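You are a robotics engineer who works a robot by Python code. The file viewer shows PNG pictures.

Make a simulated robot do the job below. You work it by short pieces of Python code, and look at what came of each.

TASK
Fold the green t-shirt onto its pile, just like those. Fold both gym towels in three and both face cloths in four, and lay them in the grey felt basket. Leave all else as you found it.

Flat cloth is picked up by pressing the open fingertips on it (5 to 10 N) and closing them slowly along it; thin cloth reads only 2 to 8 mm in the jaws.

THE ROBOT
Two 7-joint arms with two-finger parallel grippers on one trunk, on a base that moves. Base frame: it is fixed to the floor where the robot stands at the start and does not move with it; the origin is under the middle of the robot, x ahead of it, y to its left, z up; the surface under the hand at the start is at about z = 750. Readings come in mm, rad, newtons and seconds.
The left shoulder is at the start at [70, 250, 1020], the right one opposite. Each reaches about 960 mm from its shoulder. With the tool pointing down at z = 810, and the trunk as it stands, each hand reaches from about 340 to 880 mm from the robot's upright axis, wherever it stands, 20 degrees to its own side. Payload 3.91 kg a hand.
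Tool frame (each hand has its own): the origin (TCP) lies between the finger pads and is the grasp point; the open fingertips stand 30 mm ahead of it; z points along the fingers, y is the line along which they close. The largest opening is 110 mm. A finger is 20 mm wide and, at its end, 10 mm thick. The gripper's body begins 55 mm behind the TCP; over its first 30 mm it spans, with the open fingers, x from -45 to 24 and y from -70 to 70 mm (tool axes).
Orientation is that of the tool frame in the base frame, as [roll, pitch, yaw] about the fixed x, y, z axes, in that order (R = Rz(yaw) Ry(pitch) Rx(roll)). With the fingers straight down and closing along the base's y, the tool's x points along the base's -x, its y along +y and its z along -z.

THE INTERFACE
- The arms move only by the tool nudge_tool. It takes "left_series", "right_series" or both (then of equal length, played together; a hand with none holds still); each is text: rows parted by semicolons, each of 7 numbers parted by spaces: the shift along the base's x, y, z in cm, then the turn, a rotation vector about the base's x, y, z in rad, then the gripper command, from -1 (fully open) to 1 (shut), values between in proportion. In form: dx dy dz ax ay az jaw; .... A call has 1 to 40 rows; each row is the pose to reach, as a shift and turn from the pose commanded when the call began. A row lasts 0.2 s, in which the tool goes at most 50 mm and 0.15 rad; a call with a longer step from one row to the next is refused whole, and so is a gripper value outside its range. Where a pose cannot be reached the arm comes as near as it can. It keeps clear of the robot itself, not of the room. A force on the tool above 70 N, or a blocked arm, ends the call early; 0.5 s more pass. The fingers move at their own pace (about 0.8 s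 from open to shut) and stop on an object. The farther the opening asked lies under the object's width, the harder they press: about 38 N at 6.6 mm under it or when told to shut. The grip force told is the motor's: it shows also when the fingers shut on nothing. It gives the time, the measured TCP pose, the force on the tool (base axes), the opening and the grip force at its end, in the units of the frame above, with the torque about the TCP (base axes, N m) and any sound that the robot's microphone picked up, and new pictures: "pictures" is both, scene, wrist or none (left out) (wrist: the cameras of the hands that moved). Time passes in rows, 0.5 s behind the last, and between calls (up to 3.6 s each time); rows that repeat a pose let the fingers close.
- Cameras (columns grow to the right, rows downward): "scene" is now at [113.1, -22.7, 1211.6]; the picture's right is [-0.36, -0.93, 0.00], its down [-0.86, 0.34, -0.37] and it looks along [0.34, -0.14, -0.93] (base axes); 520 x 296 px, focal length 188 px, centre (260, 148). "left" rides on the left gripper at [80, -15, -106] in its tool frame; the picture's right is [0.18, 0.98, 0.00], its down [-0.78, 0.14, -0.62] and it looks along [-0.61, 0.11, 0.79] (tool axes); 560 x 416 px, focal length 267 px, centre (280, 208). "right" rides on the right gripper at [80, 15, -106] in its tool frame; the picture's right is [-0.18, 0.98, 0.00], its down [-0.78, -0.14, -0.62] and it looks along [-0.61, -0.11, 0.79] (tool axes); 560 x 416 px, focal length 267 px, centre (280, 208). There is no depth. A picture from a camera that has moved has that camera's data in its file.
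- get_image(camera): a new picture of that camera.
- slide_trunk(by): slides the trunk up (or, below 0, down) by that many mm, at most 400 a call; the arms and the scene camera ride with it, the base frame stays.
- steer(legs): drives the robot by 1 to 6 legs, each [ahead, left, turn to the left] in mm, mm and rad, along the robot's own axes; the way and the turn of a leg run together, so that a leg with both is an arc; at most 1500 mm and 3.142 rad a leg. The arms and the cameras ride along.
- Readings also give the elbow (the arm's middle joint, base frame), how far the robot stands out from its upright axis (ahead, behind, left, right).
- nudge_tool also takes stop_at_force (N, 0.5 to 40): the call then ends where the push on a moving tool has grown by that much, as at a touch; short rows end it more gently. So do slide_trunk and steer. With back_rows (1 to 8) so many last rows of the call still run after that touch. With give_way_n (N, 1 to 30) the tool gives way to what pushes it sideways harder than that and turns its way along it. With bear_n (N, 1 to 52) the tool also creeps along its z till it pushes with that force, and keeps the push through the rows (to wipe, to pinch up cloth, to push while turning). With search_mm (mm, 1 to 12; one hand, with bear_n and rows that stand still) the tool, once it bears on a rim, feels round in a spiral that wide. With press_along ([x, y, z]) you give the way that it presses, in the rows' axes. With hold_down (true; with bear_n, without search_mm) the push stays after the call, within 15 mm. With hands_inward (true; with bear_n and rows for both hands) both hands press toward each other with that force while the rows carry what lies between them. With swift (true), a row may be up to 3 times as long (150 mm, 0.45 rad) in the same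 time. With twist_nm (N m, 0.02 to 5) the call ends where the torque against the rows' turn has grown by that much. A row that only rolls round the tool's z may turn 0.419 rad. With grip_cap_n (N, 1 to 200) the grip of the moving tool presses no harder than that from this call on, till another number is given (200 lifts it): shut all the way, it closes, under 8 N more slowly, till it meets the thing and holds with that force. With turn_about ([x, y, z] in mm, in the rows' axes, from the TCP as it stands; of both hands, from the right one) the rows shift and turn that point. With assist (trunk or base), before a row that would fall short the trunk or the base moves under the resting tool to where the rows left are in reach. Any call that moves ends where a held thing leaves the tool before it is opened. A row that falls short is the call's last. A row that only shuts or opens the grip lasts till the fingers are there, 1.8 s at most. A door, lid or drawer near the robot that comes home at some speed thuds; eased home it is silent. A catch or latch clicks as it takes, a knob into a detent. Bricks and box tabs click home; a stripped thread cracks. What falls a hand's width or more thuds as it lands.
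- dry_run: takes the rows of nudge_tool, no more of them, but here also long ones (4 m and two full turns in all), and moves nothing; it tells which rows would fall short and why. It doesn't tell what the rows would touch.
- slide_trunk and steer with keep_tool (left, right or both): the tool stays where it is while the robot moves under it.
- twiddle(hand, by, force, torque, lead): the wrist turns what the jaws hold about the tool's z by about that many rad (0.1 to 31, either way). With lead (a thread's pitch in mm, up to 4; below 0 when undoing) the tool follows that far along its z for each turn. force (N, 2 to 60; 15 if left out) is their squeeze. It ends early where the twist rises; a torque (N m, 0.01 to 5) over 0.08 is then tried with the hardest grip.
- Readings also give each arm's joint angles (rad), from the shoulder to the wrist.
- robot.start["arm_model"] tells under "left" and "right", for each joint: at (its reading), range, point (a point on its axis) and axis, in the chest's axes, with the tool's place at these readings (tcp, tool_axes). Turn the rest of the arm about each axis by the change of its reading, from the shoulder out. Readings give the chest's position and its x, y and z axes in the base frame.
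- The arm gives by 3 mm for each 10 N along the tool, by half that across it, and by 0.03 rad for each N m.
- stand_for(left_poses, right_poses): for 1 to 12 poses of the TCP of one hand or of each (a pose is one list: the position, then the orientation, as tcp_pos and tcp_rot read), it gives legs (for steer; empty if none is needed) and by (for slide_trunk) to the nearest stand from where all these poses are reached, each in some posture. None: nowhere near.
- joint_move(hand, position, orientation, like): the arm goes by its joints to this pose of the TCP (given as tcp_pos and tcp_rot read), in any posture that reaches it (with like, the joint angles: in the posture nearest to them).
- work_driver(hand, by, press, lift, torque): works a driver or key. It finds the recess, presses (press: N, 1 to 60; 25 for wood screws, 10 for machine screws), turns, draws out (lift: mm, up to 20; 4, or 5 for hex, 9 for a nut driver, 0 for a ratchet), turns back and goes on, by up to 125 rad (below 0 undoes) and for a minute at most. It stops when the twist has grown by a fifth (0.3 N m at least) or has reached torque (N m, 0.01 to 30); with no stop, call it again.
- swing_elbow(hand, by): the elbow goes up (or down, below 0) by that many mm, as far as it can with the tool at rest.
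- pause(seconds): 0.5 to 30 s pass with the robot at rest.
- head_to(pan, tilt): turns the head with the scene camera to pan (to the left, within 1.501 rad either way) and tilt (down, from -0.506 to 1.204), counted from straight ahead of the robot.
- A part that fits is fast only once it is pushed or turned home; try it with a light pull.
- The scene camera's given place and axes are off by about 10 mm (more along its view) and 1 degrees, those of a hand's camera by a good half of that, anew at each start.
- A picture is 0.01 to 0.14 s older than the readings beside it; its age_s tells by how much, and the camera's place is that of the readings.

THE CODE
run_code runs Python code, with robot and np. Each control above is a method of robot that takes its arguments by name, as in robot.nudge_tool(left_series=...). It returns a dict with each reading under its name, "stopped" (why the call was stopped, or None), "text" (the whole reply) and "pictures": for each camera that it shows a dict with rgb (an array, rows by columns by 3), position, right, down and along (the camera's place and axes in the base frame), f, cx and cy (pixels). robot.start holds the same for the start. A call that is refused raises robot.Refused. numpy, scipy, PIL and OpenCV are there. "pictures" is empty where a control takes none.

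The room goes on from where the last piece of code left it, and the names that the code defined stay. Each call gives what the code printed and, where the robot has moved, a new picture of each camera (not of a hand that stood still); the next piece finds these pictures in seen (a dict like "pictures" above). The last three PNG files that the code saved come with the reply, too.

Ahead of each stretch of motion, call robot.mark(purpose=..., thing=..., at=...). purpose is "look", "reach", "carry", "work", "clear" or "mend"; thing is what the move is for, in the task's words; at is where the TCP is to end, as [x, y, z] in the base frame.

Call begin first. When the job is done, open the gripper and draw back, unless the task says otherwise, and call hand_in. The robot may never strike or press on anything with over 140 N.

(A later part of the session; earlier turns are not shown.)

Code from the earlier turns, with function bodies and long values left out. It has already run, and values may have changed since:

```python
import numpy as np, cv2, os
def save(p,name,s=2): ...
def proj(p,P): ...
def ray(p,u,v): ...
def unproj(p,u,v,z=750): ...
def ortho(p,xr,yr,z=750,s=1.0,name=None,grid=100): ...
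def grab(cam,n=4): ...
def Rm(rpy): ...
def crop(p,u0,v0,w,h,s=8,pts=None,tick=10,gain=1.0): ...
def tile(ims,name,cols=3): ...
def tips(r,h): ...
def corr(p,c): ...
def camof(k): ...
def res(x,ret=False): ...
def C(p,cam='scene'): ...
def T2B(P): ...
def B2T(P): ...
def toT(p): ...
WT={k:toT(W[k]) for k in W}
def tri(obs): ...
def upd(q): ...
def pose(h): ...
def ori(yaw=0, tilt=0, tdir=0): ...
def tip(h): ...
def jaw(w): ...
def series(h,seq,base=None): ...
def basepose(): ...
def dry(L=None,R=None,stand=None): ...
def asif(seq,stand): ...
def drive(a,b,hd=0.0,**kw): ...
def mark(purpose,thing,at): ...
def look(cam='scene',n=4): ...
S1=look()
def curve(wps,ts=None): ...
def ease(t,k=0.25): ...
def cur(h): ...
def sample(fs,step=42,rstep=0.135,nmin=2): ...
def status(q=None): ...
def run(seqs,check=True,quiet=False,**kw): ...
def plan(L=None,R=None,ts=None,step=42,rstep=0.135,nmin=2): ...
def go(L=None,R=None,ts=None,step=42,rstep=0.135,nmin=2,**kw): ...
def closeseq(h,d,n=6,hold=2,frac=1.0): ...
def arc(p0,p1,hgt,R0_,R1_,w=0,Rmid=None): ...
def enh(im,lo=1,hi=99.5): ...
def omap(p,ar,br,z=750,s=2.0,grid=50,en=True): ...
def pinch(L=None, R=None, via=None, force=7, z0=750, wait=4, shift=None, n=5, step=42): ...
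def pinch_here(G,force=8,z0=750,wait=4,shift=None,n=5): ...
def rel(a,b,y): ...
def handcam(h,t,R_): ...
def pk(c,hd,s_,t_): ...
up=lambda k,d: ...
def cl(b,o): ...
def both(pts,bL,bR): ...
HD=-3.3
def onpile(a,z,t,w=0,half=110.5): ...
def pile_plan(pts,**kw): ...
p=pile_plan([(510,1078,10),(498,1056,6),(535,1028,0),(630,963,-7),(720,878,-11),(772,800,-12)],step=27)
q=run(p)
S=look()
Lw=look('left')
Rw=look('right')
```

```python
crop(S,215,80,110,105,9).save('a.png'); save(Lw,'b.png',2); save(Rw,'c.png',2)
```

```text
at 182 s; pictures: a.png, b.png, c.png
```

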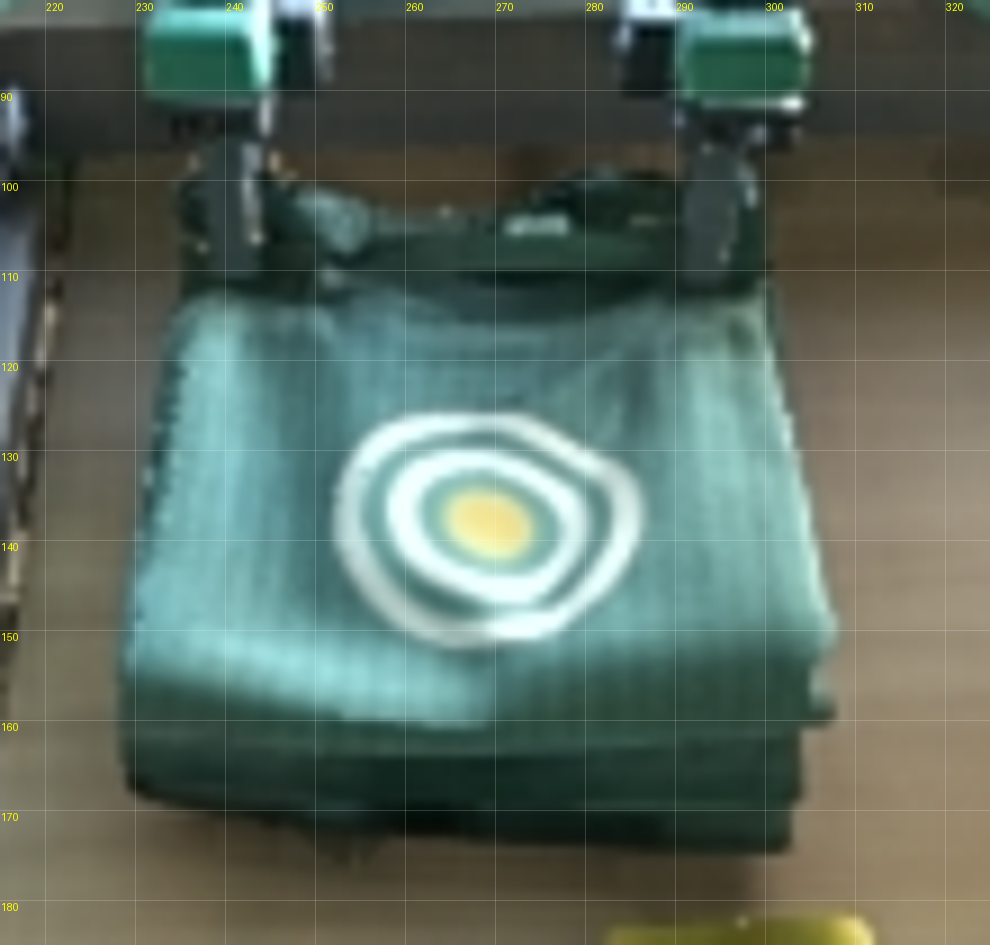

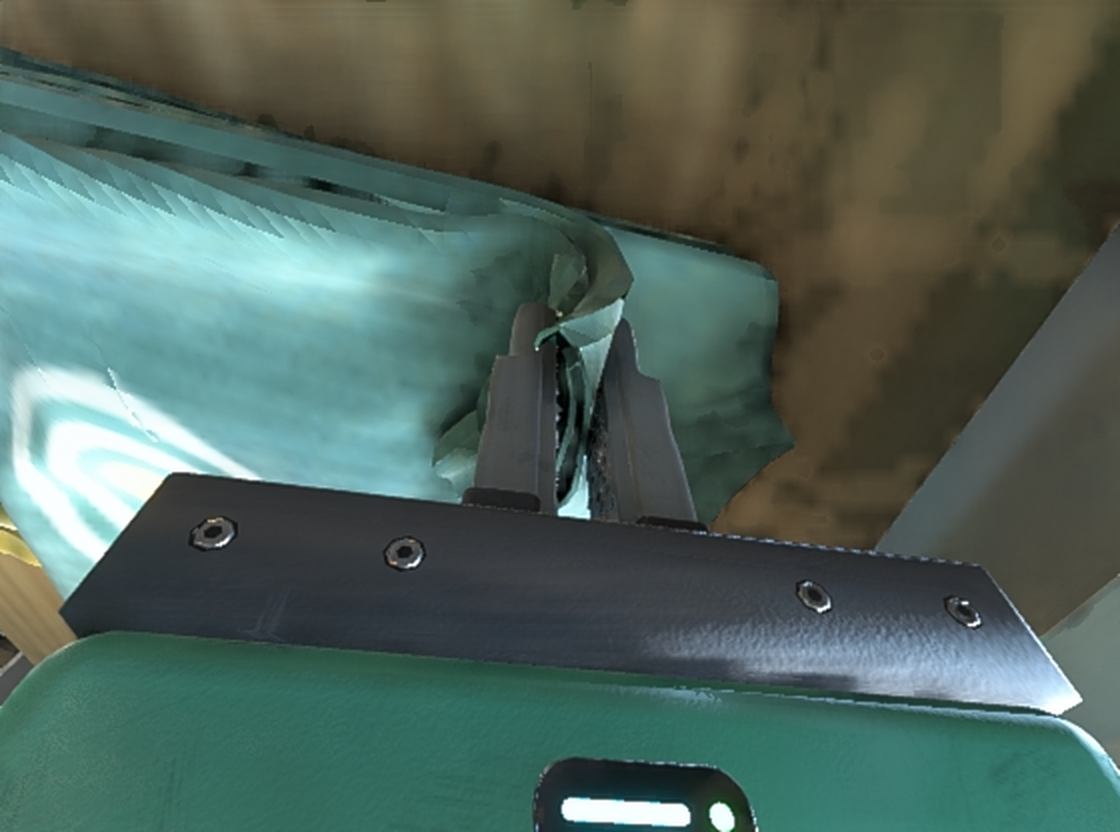

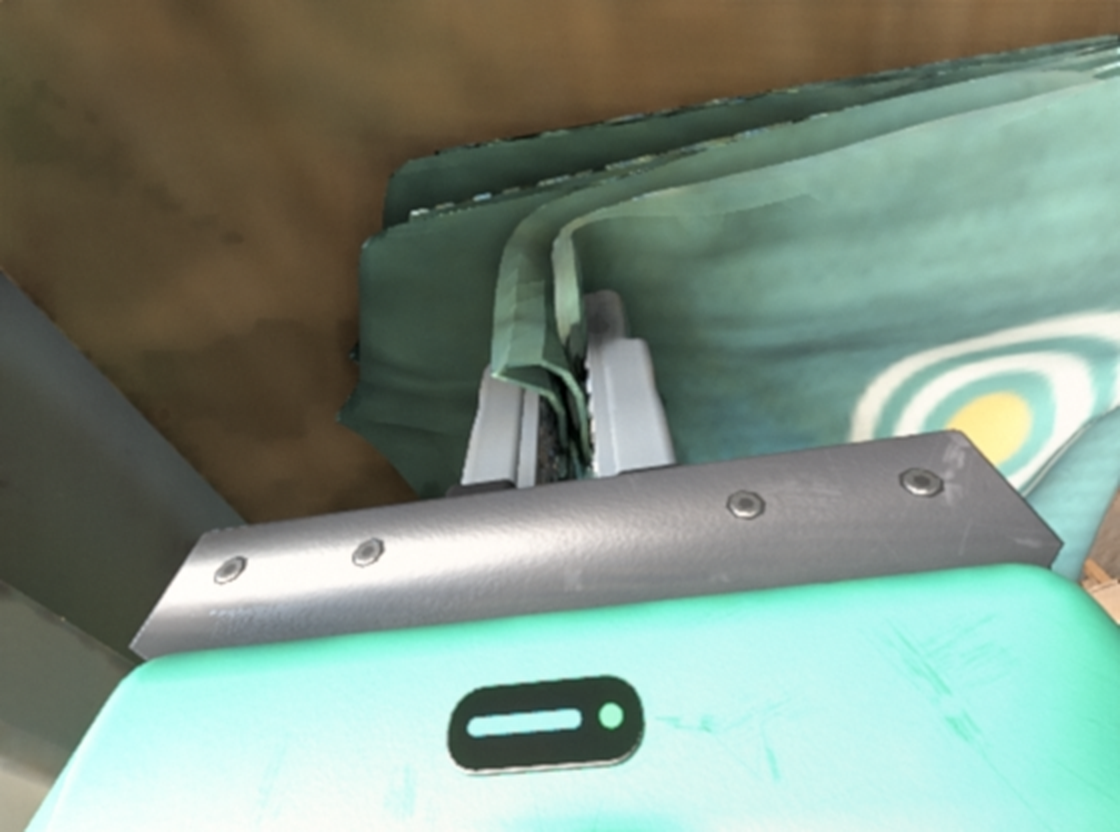

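```python
for h in('left','right'): print(h,B2T(q[h+'_moment']).round(2),B2T(q[h+'_ft_force']).round(1))
print(tri([(S1,(962/3,258/3)),(S,(1432/3,208/3))]))
print(tri([(S1,(63/3,261/3)),(S,(388/3,237/3))]))
```

```text
left [-0.06  0.3   0.01] [-2.8  0.2  8.7]
right [0.07 0.34 0.07] [-2.9  0.7  9.7]
(array([ 891.519, -619.35 ,  883.751]), [[0.0, -0.6], [-0.2, 0.8]])
(array([907.755, 878.833, 871.675]), [[-0.3, -0.6], [0.2, 0.7]])
at 182 s; pictures: none, as the robot has not moved
```

```python
mark('clear','green t-shirt',(700,400,960))
pts=[(771,808,-11,10),(776,809,-9,24),(786,810,-4,40),(802,813,6,46),(820,817,16,48),(835,819,24,48)]
w=[onpile(*p_) for p_ in pts]
s={'left':[w[0][0],w[1][0],w[2][0]],'right':[w[0][1],w[1][1],w[2][1]]}
w2=w[2:]+[onpile(825,862,22,48),onpile(740,935,14,60,130)]
p=sample({'left':curve([x_[0] for x_ in w2]),'right':curve([x_[1] for x_ in w2])},step=26,rstep=0.09)
q=run({h:s[h]+p[h] for h in s},grip_cap_n=200)
S=look(); Lw=look('left'); Rw=look('right')
tile([omap(p_,(430,930),(80,520),z=800,s=1.4) for p_ in(S,Lw,Rw)],'a.png',3)
```

```text
rows 22 t 186.8 {"left joints allow a turn about the tool's z of": [2.269, -3.665], "right joints allow a turn about the tool's z of": [3.665, -2.443]}
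  left tip [748.6 419.9 931.8] w 58.1 gf 0.0 F [ 0.4 -1.   0. ] elbow [ 477.  728. 1149.] j [ 1.59  0.46 -1.58  1.44  1.37 -1.42 -0.59]
  right tip [733.6 159.9 929.8] w 59.8 gf 0.0 F [ 0.1  0.2 -0.4] elbow [ 434. -120. 1145.] j [ 1.57  0.54 -1.57  1.5   1.35 -1.43 -0.56]
at 187 s; pictures: scene, right, left, a.png
```

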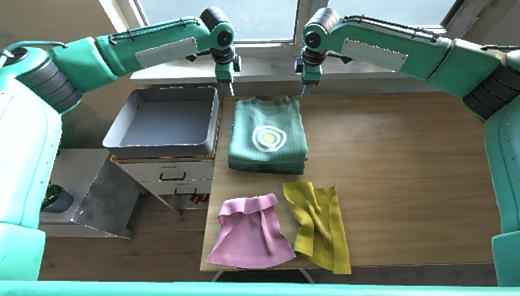

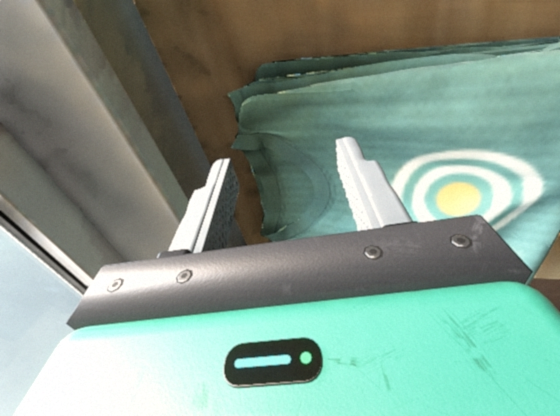

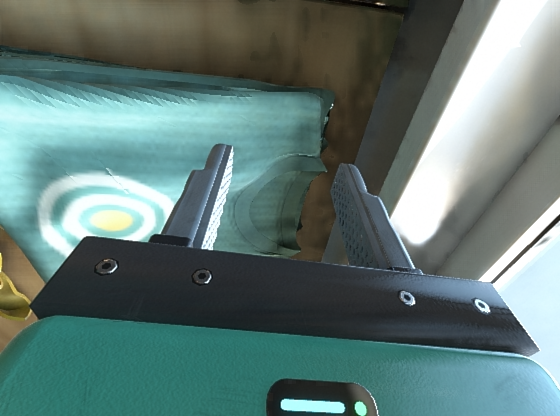

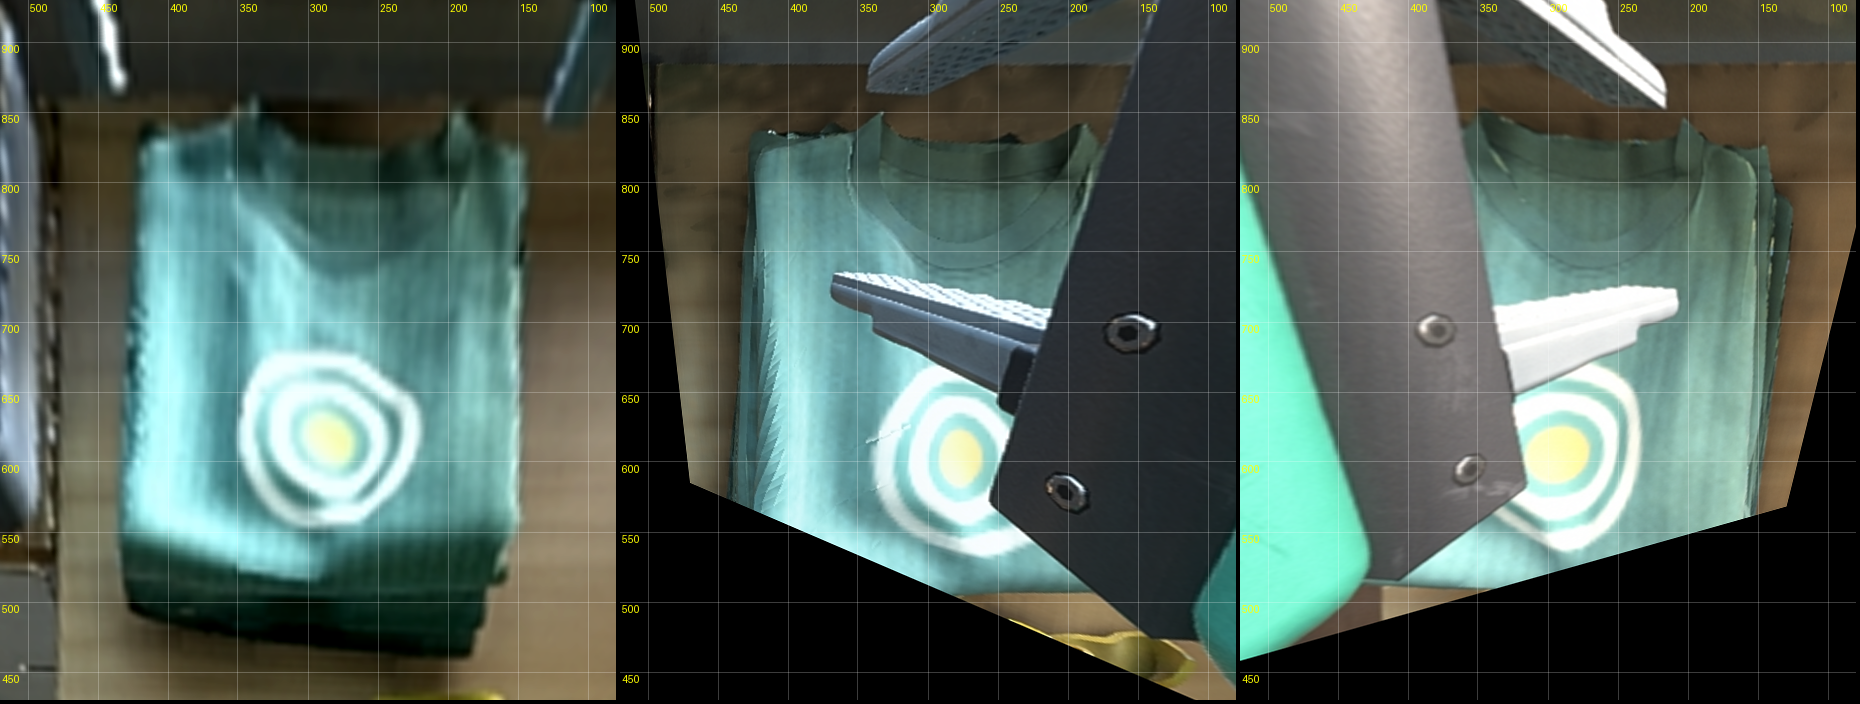

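```python
SB=look(n=8); crop(SB,95,75,135,100,8,tick=10).save('a.png')
omap(SB,(170,500),(40,540),z=755,s=2.6).save('b.png')
crop(WT['l'],120,70,150,80,8,tick=10).save('c.png')
```

```text
at 187 s; pictures: a.png, b.png, c.png
```

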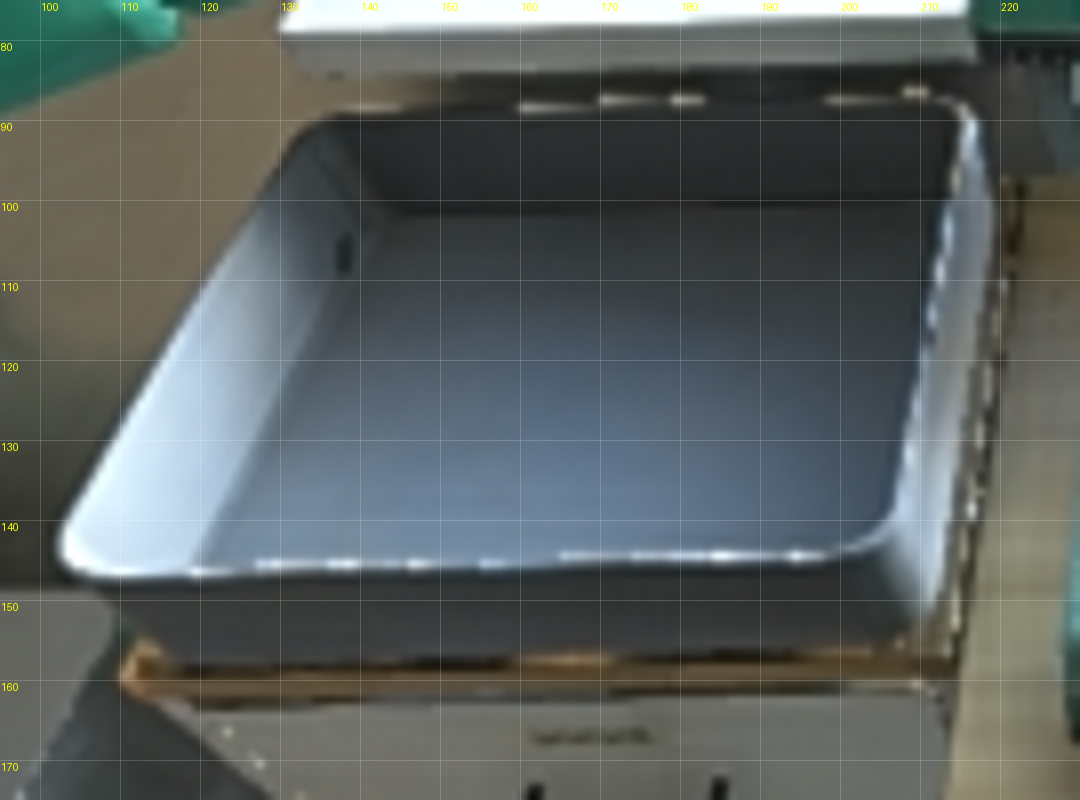

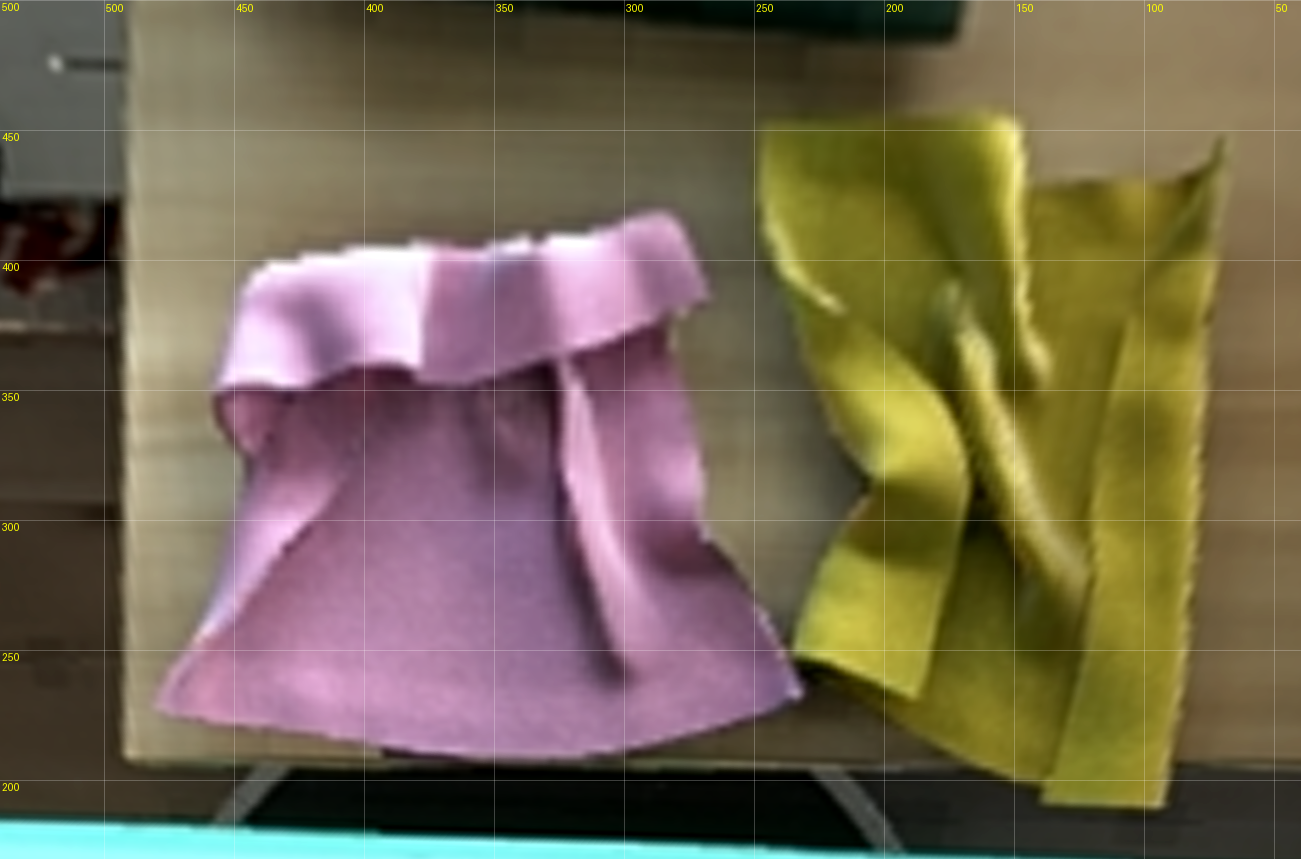

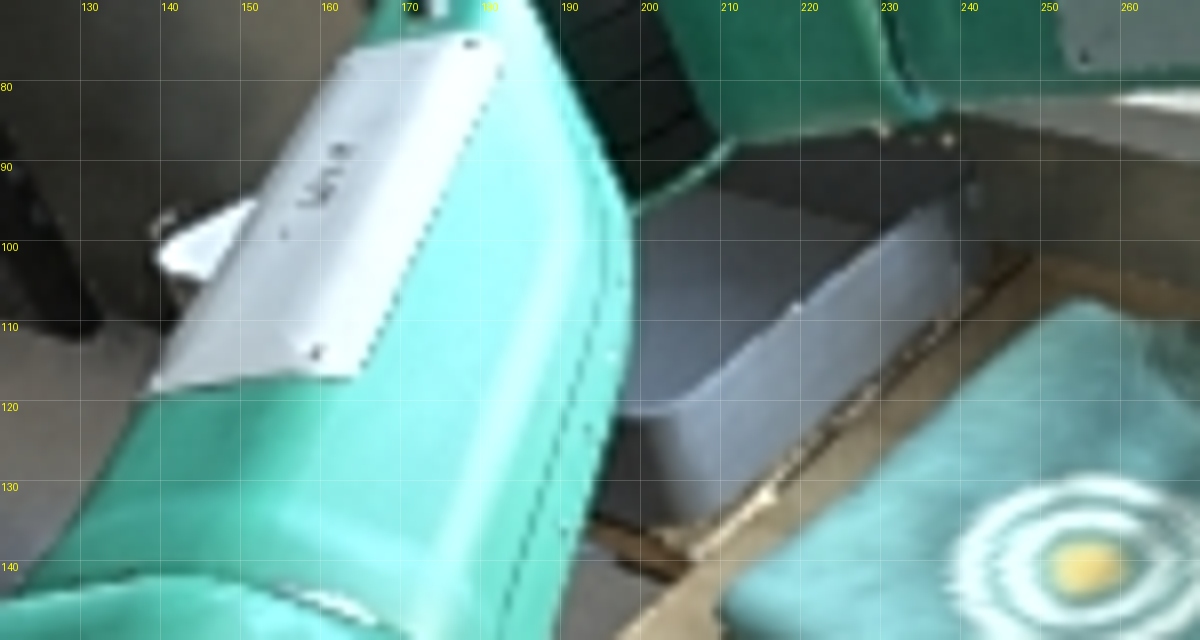

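```python
print('rim near right',tri([(SB,(204.5,142.8)),(WT['l'],(205,121))]))
print('base near right',tri([(SB,(209.5,154.5)),(WT['l'],(209,135.5))]))
for z in(820,830):
    print(z,[unproj(SB,*uv,z).round().tolist() for uv in[(150,145.7),(198,144),(207,136),(215,92),(200,87.5),(145,88.5),(128,96),(104,139)]])
print([unproj(SB,*uv,755).round().tolist() for uv in[(143,101.5),(211,100),(120,143),(150,157.5),(205,156.5)]])
```

```text
rim near right (array([605.029, 522.583, 807.303]), [[0.5, -1.7], [-1.0, 1.2]])
base near right (array([604.731, 521.436, 731.523]), [[0.5, -1.7], [-1.1, 1.2]])
820 [[581.0, 710.0, 820.0], [583.0, 541.0, 820.0], [619.0, 514.0, 820.0], [871.0, 513.0, 820.0], [906.0, 585.0, 820.0], [910.0, 836.0, 820.0], [859.0, 894.0, 820.0], [618.0, 889.0, 820.0]]
830 [[574.0, 703.0, 830.0], [575.0, 537.0, 830.0], [610.0, 510.0, 830.0], [858.0, 510.0, 830.0], [892.0, 581.0, 830.0], [896.0, 826.0, 830.0], [847.0, 883.0, 830.0], [610.0, 879.0, 830.0]]
[[899.0, 875.0, 755.0], [896.0, 549.0, 755.0], [649.0, 884.0, 755.0], [575.0, 740.0, 755.0], [572.0, 531.0, 755.0]]
at 187 s; pictures: none, as the robot has not moved
```

```python
print('shelf front left',unproj(S1,1180/3,522/3,395).round())
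mark('reach','gym towels',(380,-655,800))
drive(-40,-590,0); status()
S=look(n=8); Lw=look('left'); Rw=look('right')
omap(S,(200,920),(-920,-500),z=755,s=1.8).save('a.png'); omap(Rw,(560,920),(-920,-560),z=755,s=2.6).save('b.png')
```

```text
shelf front left [  675. -1151.   395.]
drive None [ -40.137 -591.219   -0.008]
  left tip [ 677.8 -485.4  931.4] w 58.1 gf 0.0 F [ 0.6 -0.2 -0.3] elbow [ 398. -185. 1149.] j [ 1.59  0.46 -1.58  1.45  1.37 -1.42 -0.59]
  right tip [ 670.3 -745.9  929.8] w 59.8 gf 0.1 F [-0.1  0.1  0. ] elbow [  379. -1034.  1145.] j [ 1.57  0.54 -1.57  1.5   1.35 -1.43 -0.57]
at 192 s; pictures: scene, right, left, a.png, b.png
```

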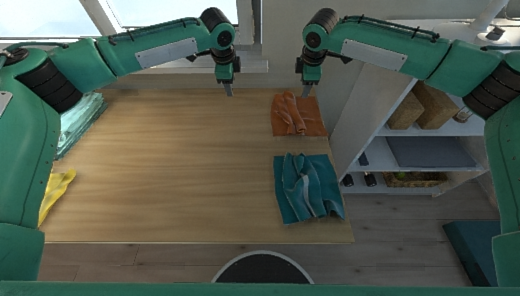

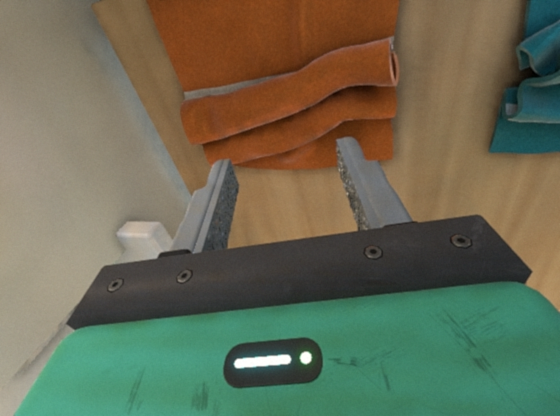

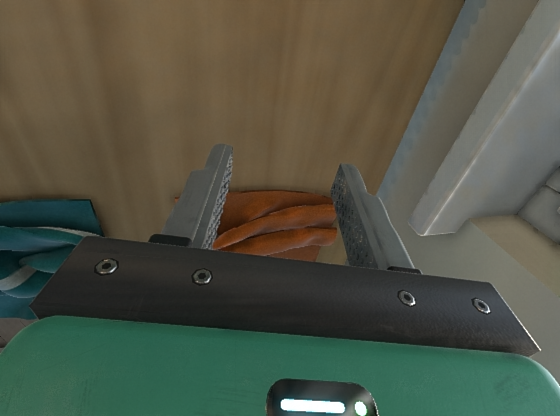

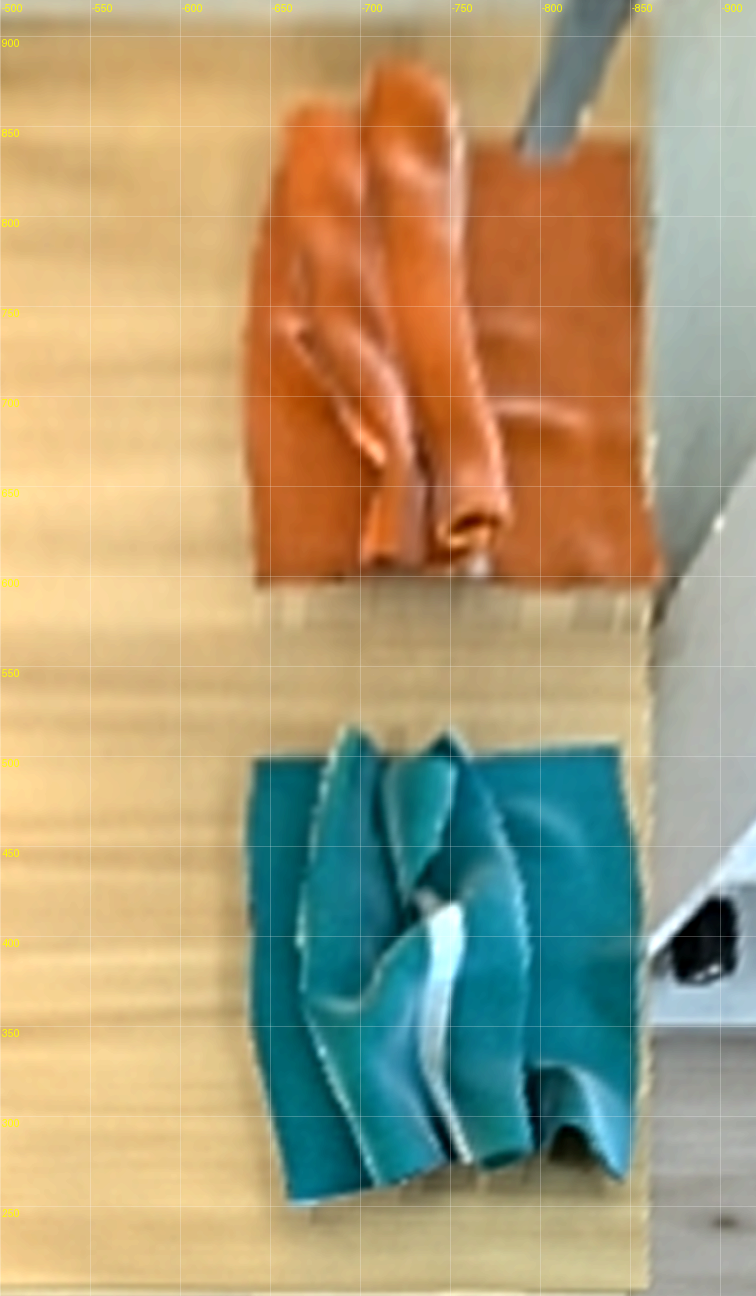

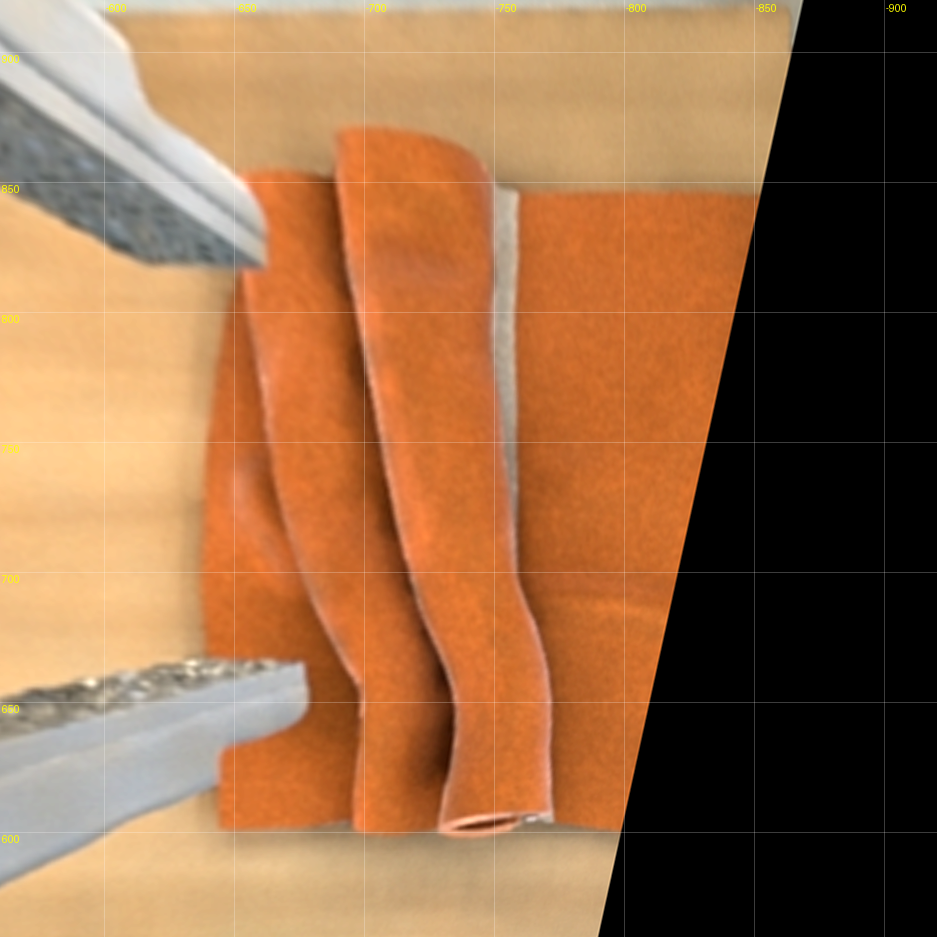

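```python
mark('reach','gym towels',(381,-654,782))
oL=ori(-90); oR=ori(90)
kL=((381,-654,753),oL,108); kR=((400,-828,753),oR,100)
q=go(L=[((440,-630,850),oL,100),up(kL,45),up(kL,5)],R=[((450,-815,850),oR,95),up(kR,45),up(kR,5)],quiet=True)
mark('work','gym towels',(440,-385,782))
sl={'left':curve([kL,((435,-385,753),oL,108)]),'right':curve([kR,((445,-730,753),oR,100)])}
p=sample(sl,step=26)
q=run({h:[sl[h](0)]*4+p[h] for h in sl},bear_n=8)
S=look(); omap(S,(200,700),(-900,-200),z=753,s=1.8).save('a.png')
```

```text
rows 19 t 200.4 {"left joints allow a turn about the tool's z of": [2.618, -3.491], "right joints allow a turn about the tool's z of": [3.665, -2.793]}
  left tip [ 434.1 -386.4  750.2] w 106.1 gf 0.1 F [-0.1 -2.9  9.1] elbow [ 299.  -55. 1076.] j [ 1.34  0.86 -1.78  2.04  1.25 -1.3  -0.33]
  right tip [ 444.9 -730.1  751.6] w 100.3 gf 0.0 F [-1.8 -1.8  7.9] elbow [  337. -1076.  1047.] j [ 1.28  0.66 -1.69  1.96  1.24 -1.4  -0.24]
at 200 s; pictures: scene, right, left, a.png
```

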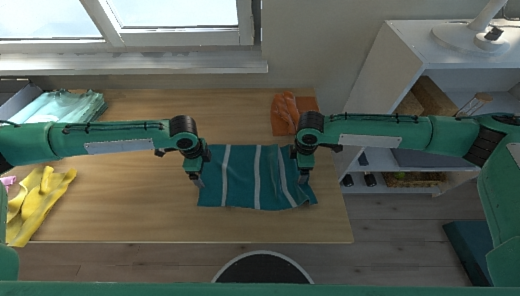

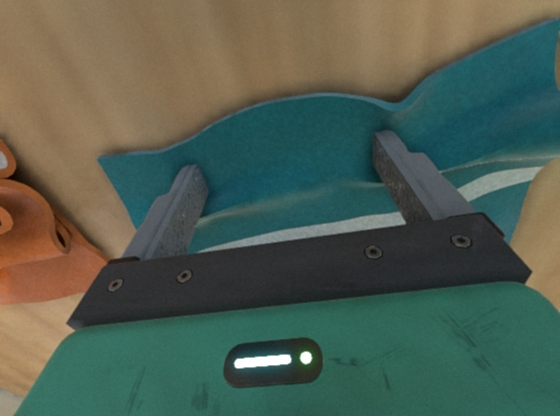

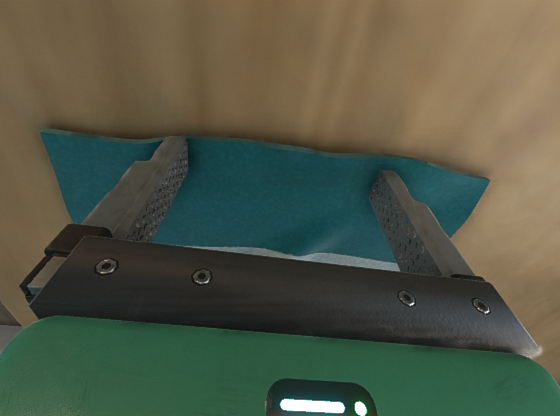

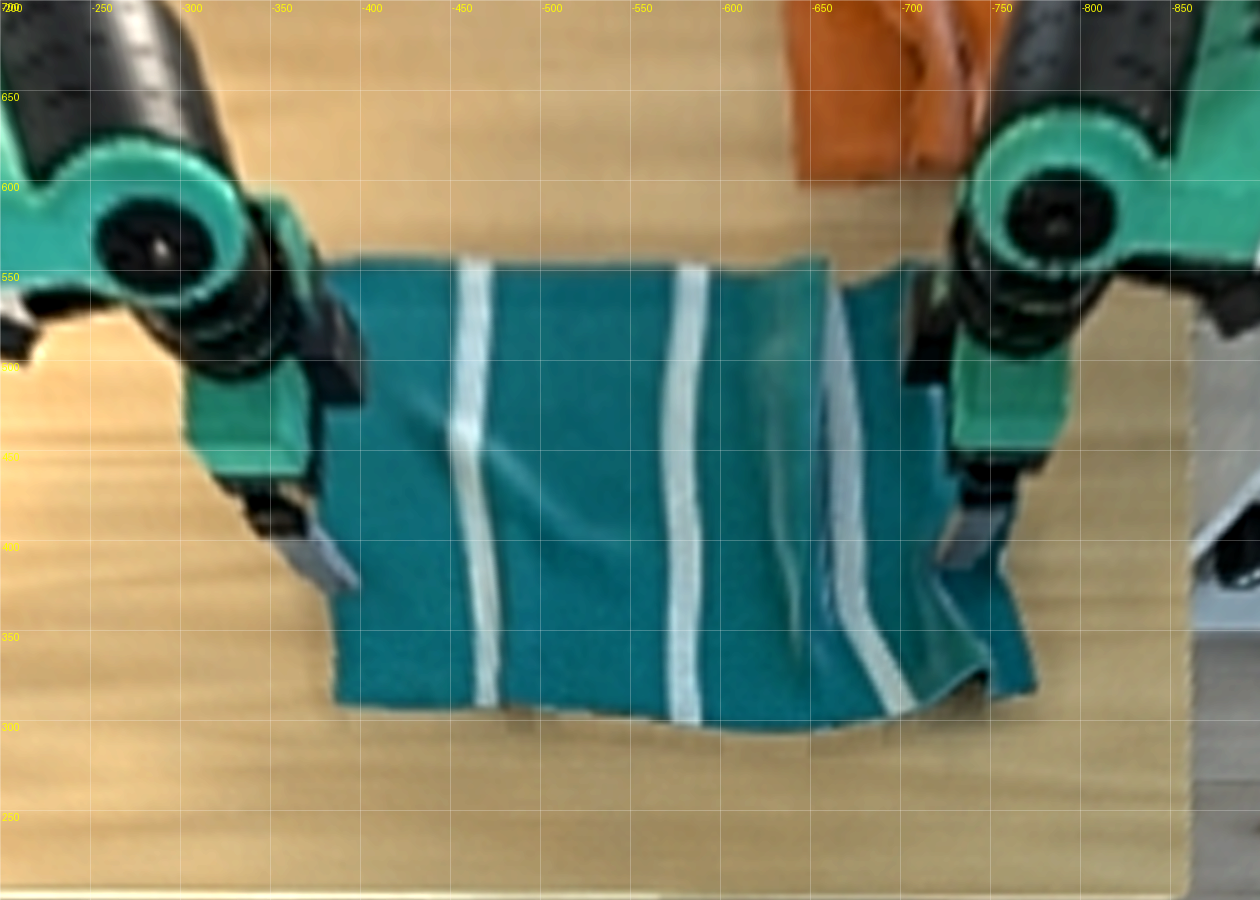

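```python
def bar(c,ang,d,a0,yL,yR,wL,wR,zL=750.2,zR=751.6):
    u=np.array([np.cos(np.radians(ang)),np.sin(np.radians(ang))])*d/2; c=np.asarray(c,float)
    return ((*(c+u),zL),ori(yL+ang-a0),wL),((*(c-u),zR),ori(yR+ang-a0),wR)
K=[bar(c,an,d,91.8,-90,90,106,100) for c,an,d in[((439.5,-558),91.8,344),((450,-528),88,378),((472,-485),48,380),((478,-470),1.8,382)]]
sl={'left':curve([k[0] for k in K],[0,.17,.56,1]),'right':curve([k[1] for k in K],[0,.17,.56,1])}
p=sample(sl,step=25,rstep=0.1)
mark('work','gym towels',(669,-465,780))
q=run(p,bear_n=8)
S=look(); Lw=look('left'); Rw=look('right'); omap(S,(200,760),(-700,-240),z=753,s=1.8).save('a.png')
```

```text
rows 25 t 205.7 {"left joints allow a turn about the tool's z of": [0.524, -5.411], "right joints allow a turn about the tool's z of": [1.396, -5.061]}
  left tip [ 670.3 -460.9  749.7] w 106.1 gf 0.0 F [0.6 2.7 8.9] elbow [ 402. -219. 1065.] j [ 1.37  0.37 -1.69  1.14  1.47 -1.32 -2.34]
  right tip [ 287.1 -474.8  751.8] w 100.3 gf 0.0 F [ 0.2 -2.3  7.3] elbow [ 347. -834.  905.] j [ 0.93  0.02 -1.53  1.9   0.96 -1.79  1.79]
at 206 s; pictures: scene, right, left, a.png
```

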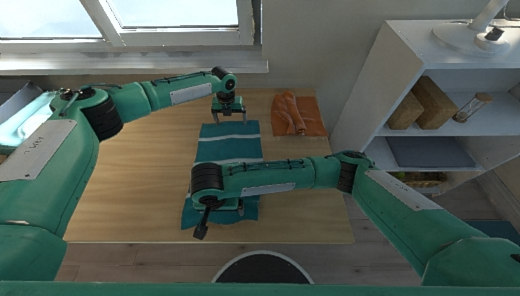

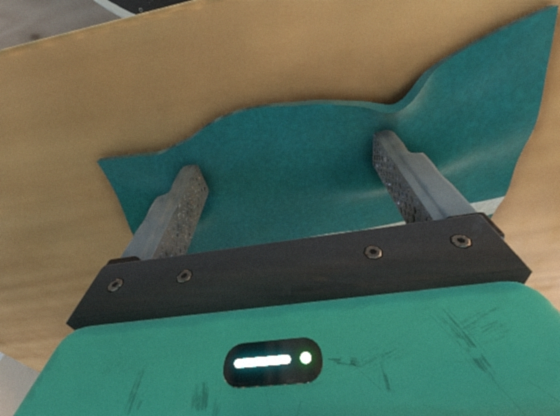

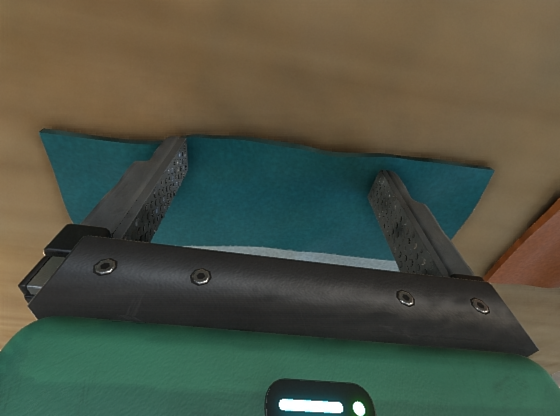

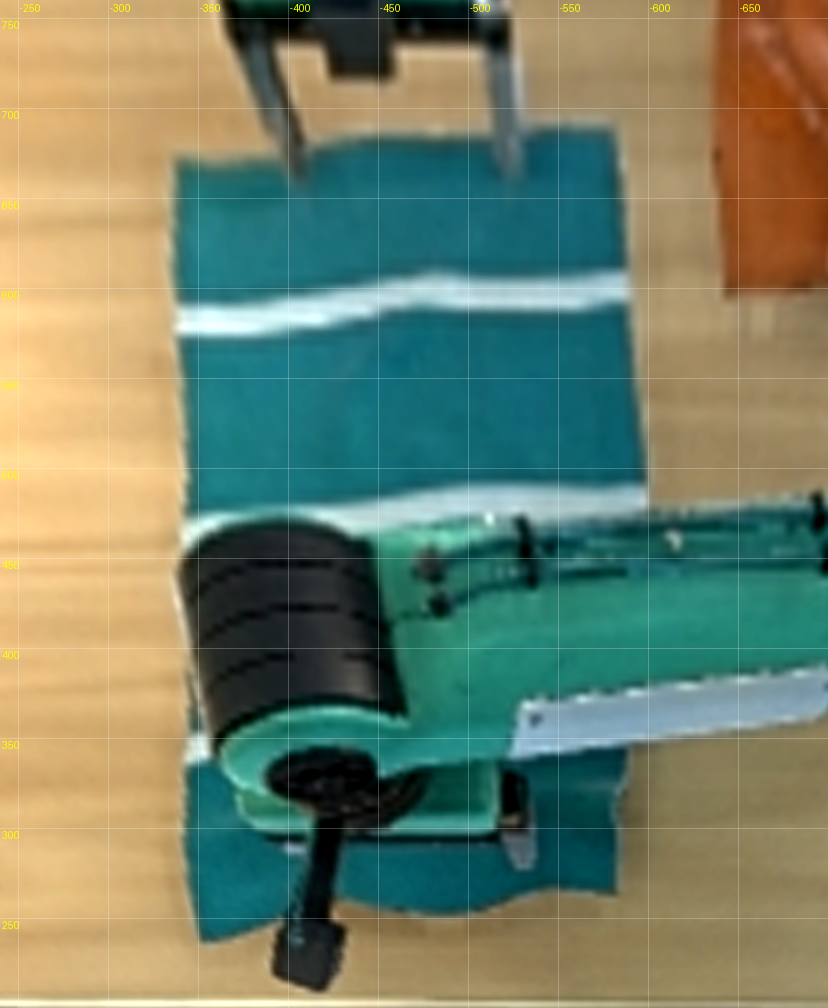

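```python
mark('reach','gym towels',(268,-362,830))
q=upd(robot.slide_trunk(by=90))
S=look(); omap(S,(200,760),(-700,-240),z=753,s=1.5).save('b.png')
q=go(L=[((480,-385,845),ori(-135),70),((275,-358,810),ori(-90),42)],R=[((290,-535,835),ori(45),70),((292,-575,810),ori(90),42)])
S=look(); Lw=look('left'); Rw=look('right')
tile([omap(S,(200,760),(-700,-240),z=753,s=1.4),omap(Lw,(200,420),(-520,-300),z=753,s=2.6),omap(Rw,(200,420),(-640,-420),z=753,s=2.6)],'a.png',3)
```

```text
rows 16 t 211.9 {"left joints allow a turn about the tool's z of": [3.142, -3.316], "right joints allow a turn about the tool's z of": [3.142, -3.665]}
  left tip [ 274.4 -359.2  811.2] w 42.5 gf 0.0 F [ 0.1 -0.   0.2] elbow [ 219.   -6. 1128.] j [ 1.07  1.06 -1.79  2.41  0.9  -1.34 -0.1 ]
  right tip [ 291.3 -576.3  810.6] w 41.5 gf 0.1 F [-0.2  0.4  0.2] elbow [ 386. -932. 1083.] j [ 1.18  0.26 -1.83  2.08  1.07 -1.46  0.32]
at 212 s; pictures: scene, right, left, b.png, a.png
```

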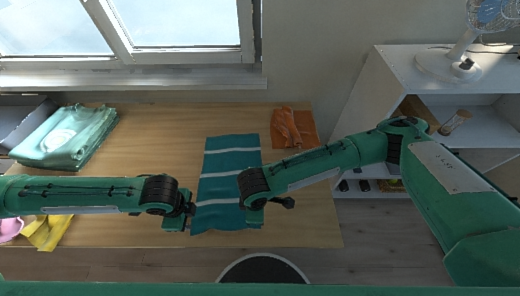

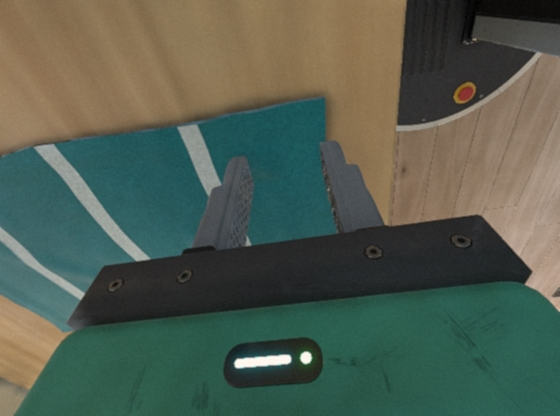

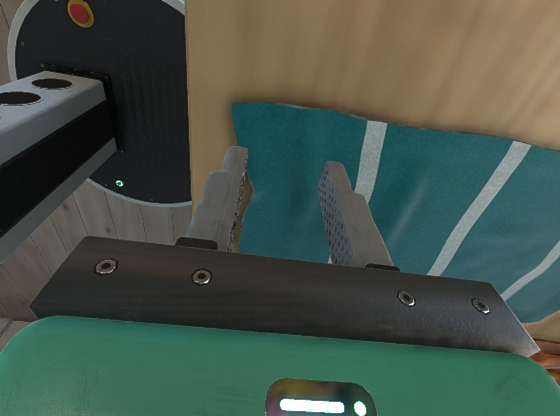

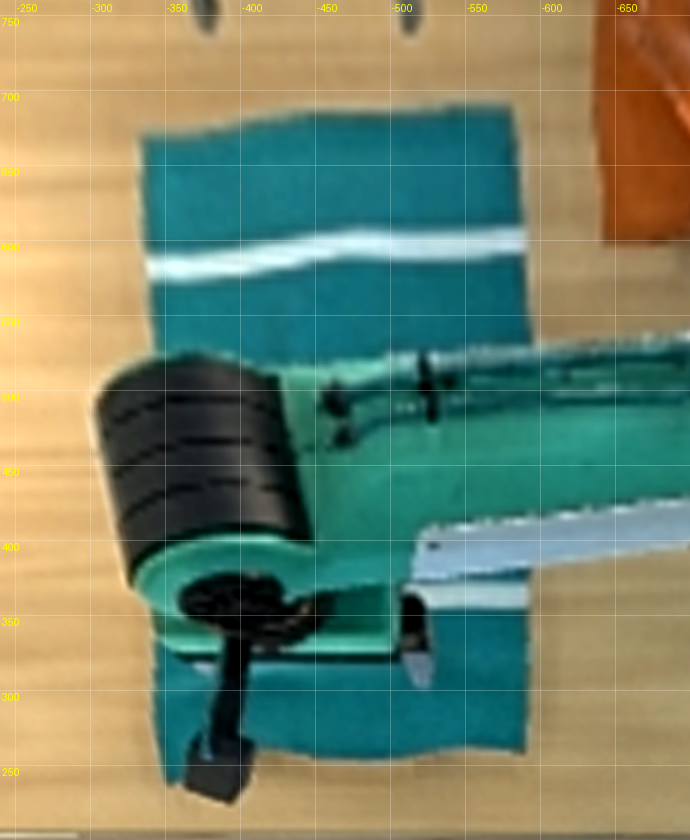

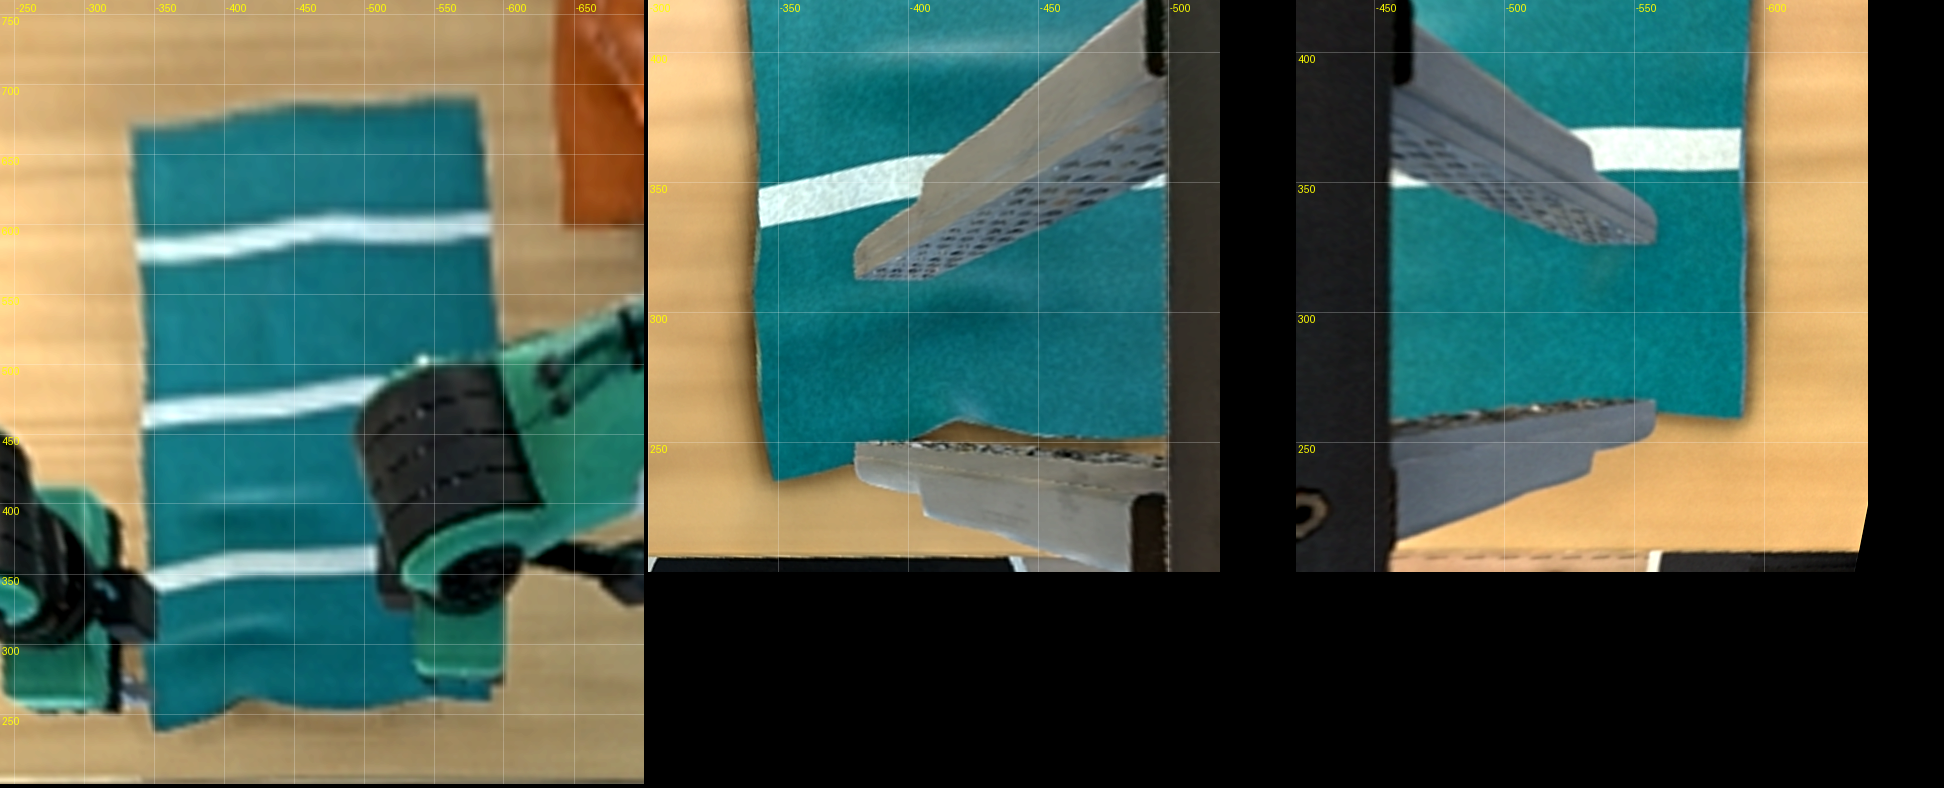

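```python
mark('reach','gym towels',(267,-361,780))
oL=ori(-87); oR=ori(93)
q=go(L=[((267,-361,764),oL,42)],R=[((289,-579,764),oR,42)],quiet=True)
mark('work','gym towels',(490,-355,790))
q=pinch_here({'left':(267,-361,oL,42),'right':(289,-579,oR,42)},force=8,z0=750,shift={'left':(.9,0,0),'right':(.9,0,0)},n=5)
if min(q['left_gripper_width'],q['right_gripper_width'])>1.5:
    fs={'left':arc(tip('left'),(474,-353,770),68,pose('left')[1],ori(-87,38,183)),
        'right':arc(tip('right'),(495,-572,770),68,pose('right')[1],ori(93,38,183))}
    q=run(sample(fs,step=34,rstep=0.1))
S=look(); omap(S,(200,760),(-700,-240),z=755,s=1.8).save('a.png')
```

```text
rows 13 t 215.5 {'left_mean force': [-2.06, -1.13, 8.09], 'right_mean force': [-1.96, 0.71, 8.72], "left joints allow a turn about the tool's z of": [3.316, -4.538], "right joints allow a turn about the tool's z of": [4.014, -3.665]}
  left tip [ 283.8 -361.1  750.3] w 4.1 gf 38.1 F [-2.  -1.   6.9] elbow [ 222.  -20. 1098.] j [ 0.97  1.   -1.8   2.26  0.82 -1.26 -0.08]
  right tip [ 305.9 -577.9  752.1] w 4.1 gf 37.5 F [-0.5  1.6  9.5] elbow [ 375. -932. 1059.] j [ 1.12  0.26 -1.89  1.96  0.98 -1.37  0.2 ]
rows 11 t 218.1 {"left joints allow a turn about the tool's z of": [2.094, -3.84], "right joints allow a turn about the tool's z of": [3.84, -2.094]}
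  left tip [ 474.5 -353.1  767. ] w 3.7 gf 38.1 F [-0.2  1.5  1. ] elbow [ 340. -132. 1093.] j [ 1.15  0.61 -1.65  1.28  1.76 -1.66 -0.85]
  right tip [ 495.6 -572.2  766.8] w 4.1 gf 38.0 F [-0.5  0.3  0.5] elbow [ 390. -821. 1067.] j [ 1.15 -0.01 -1.64  0.81  1.76 -1.72 -0.8 ]
at 219 s; pictures: scene, right, left, a.png
```

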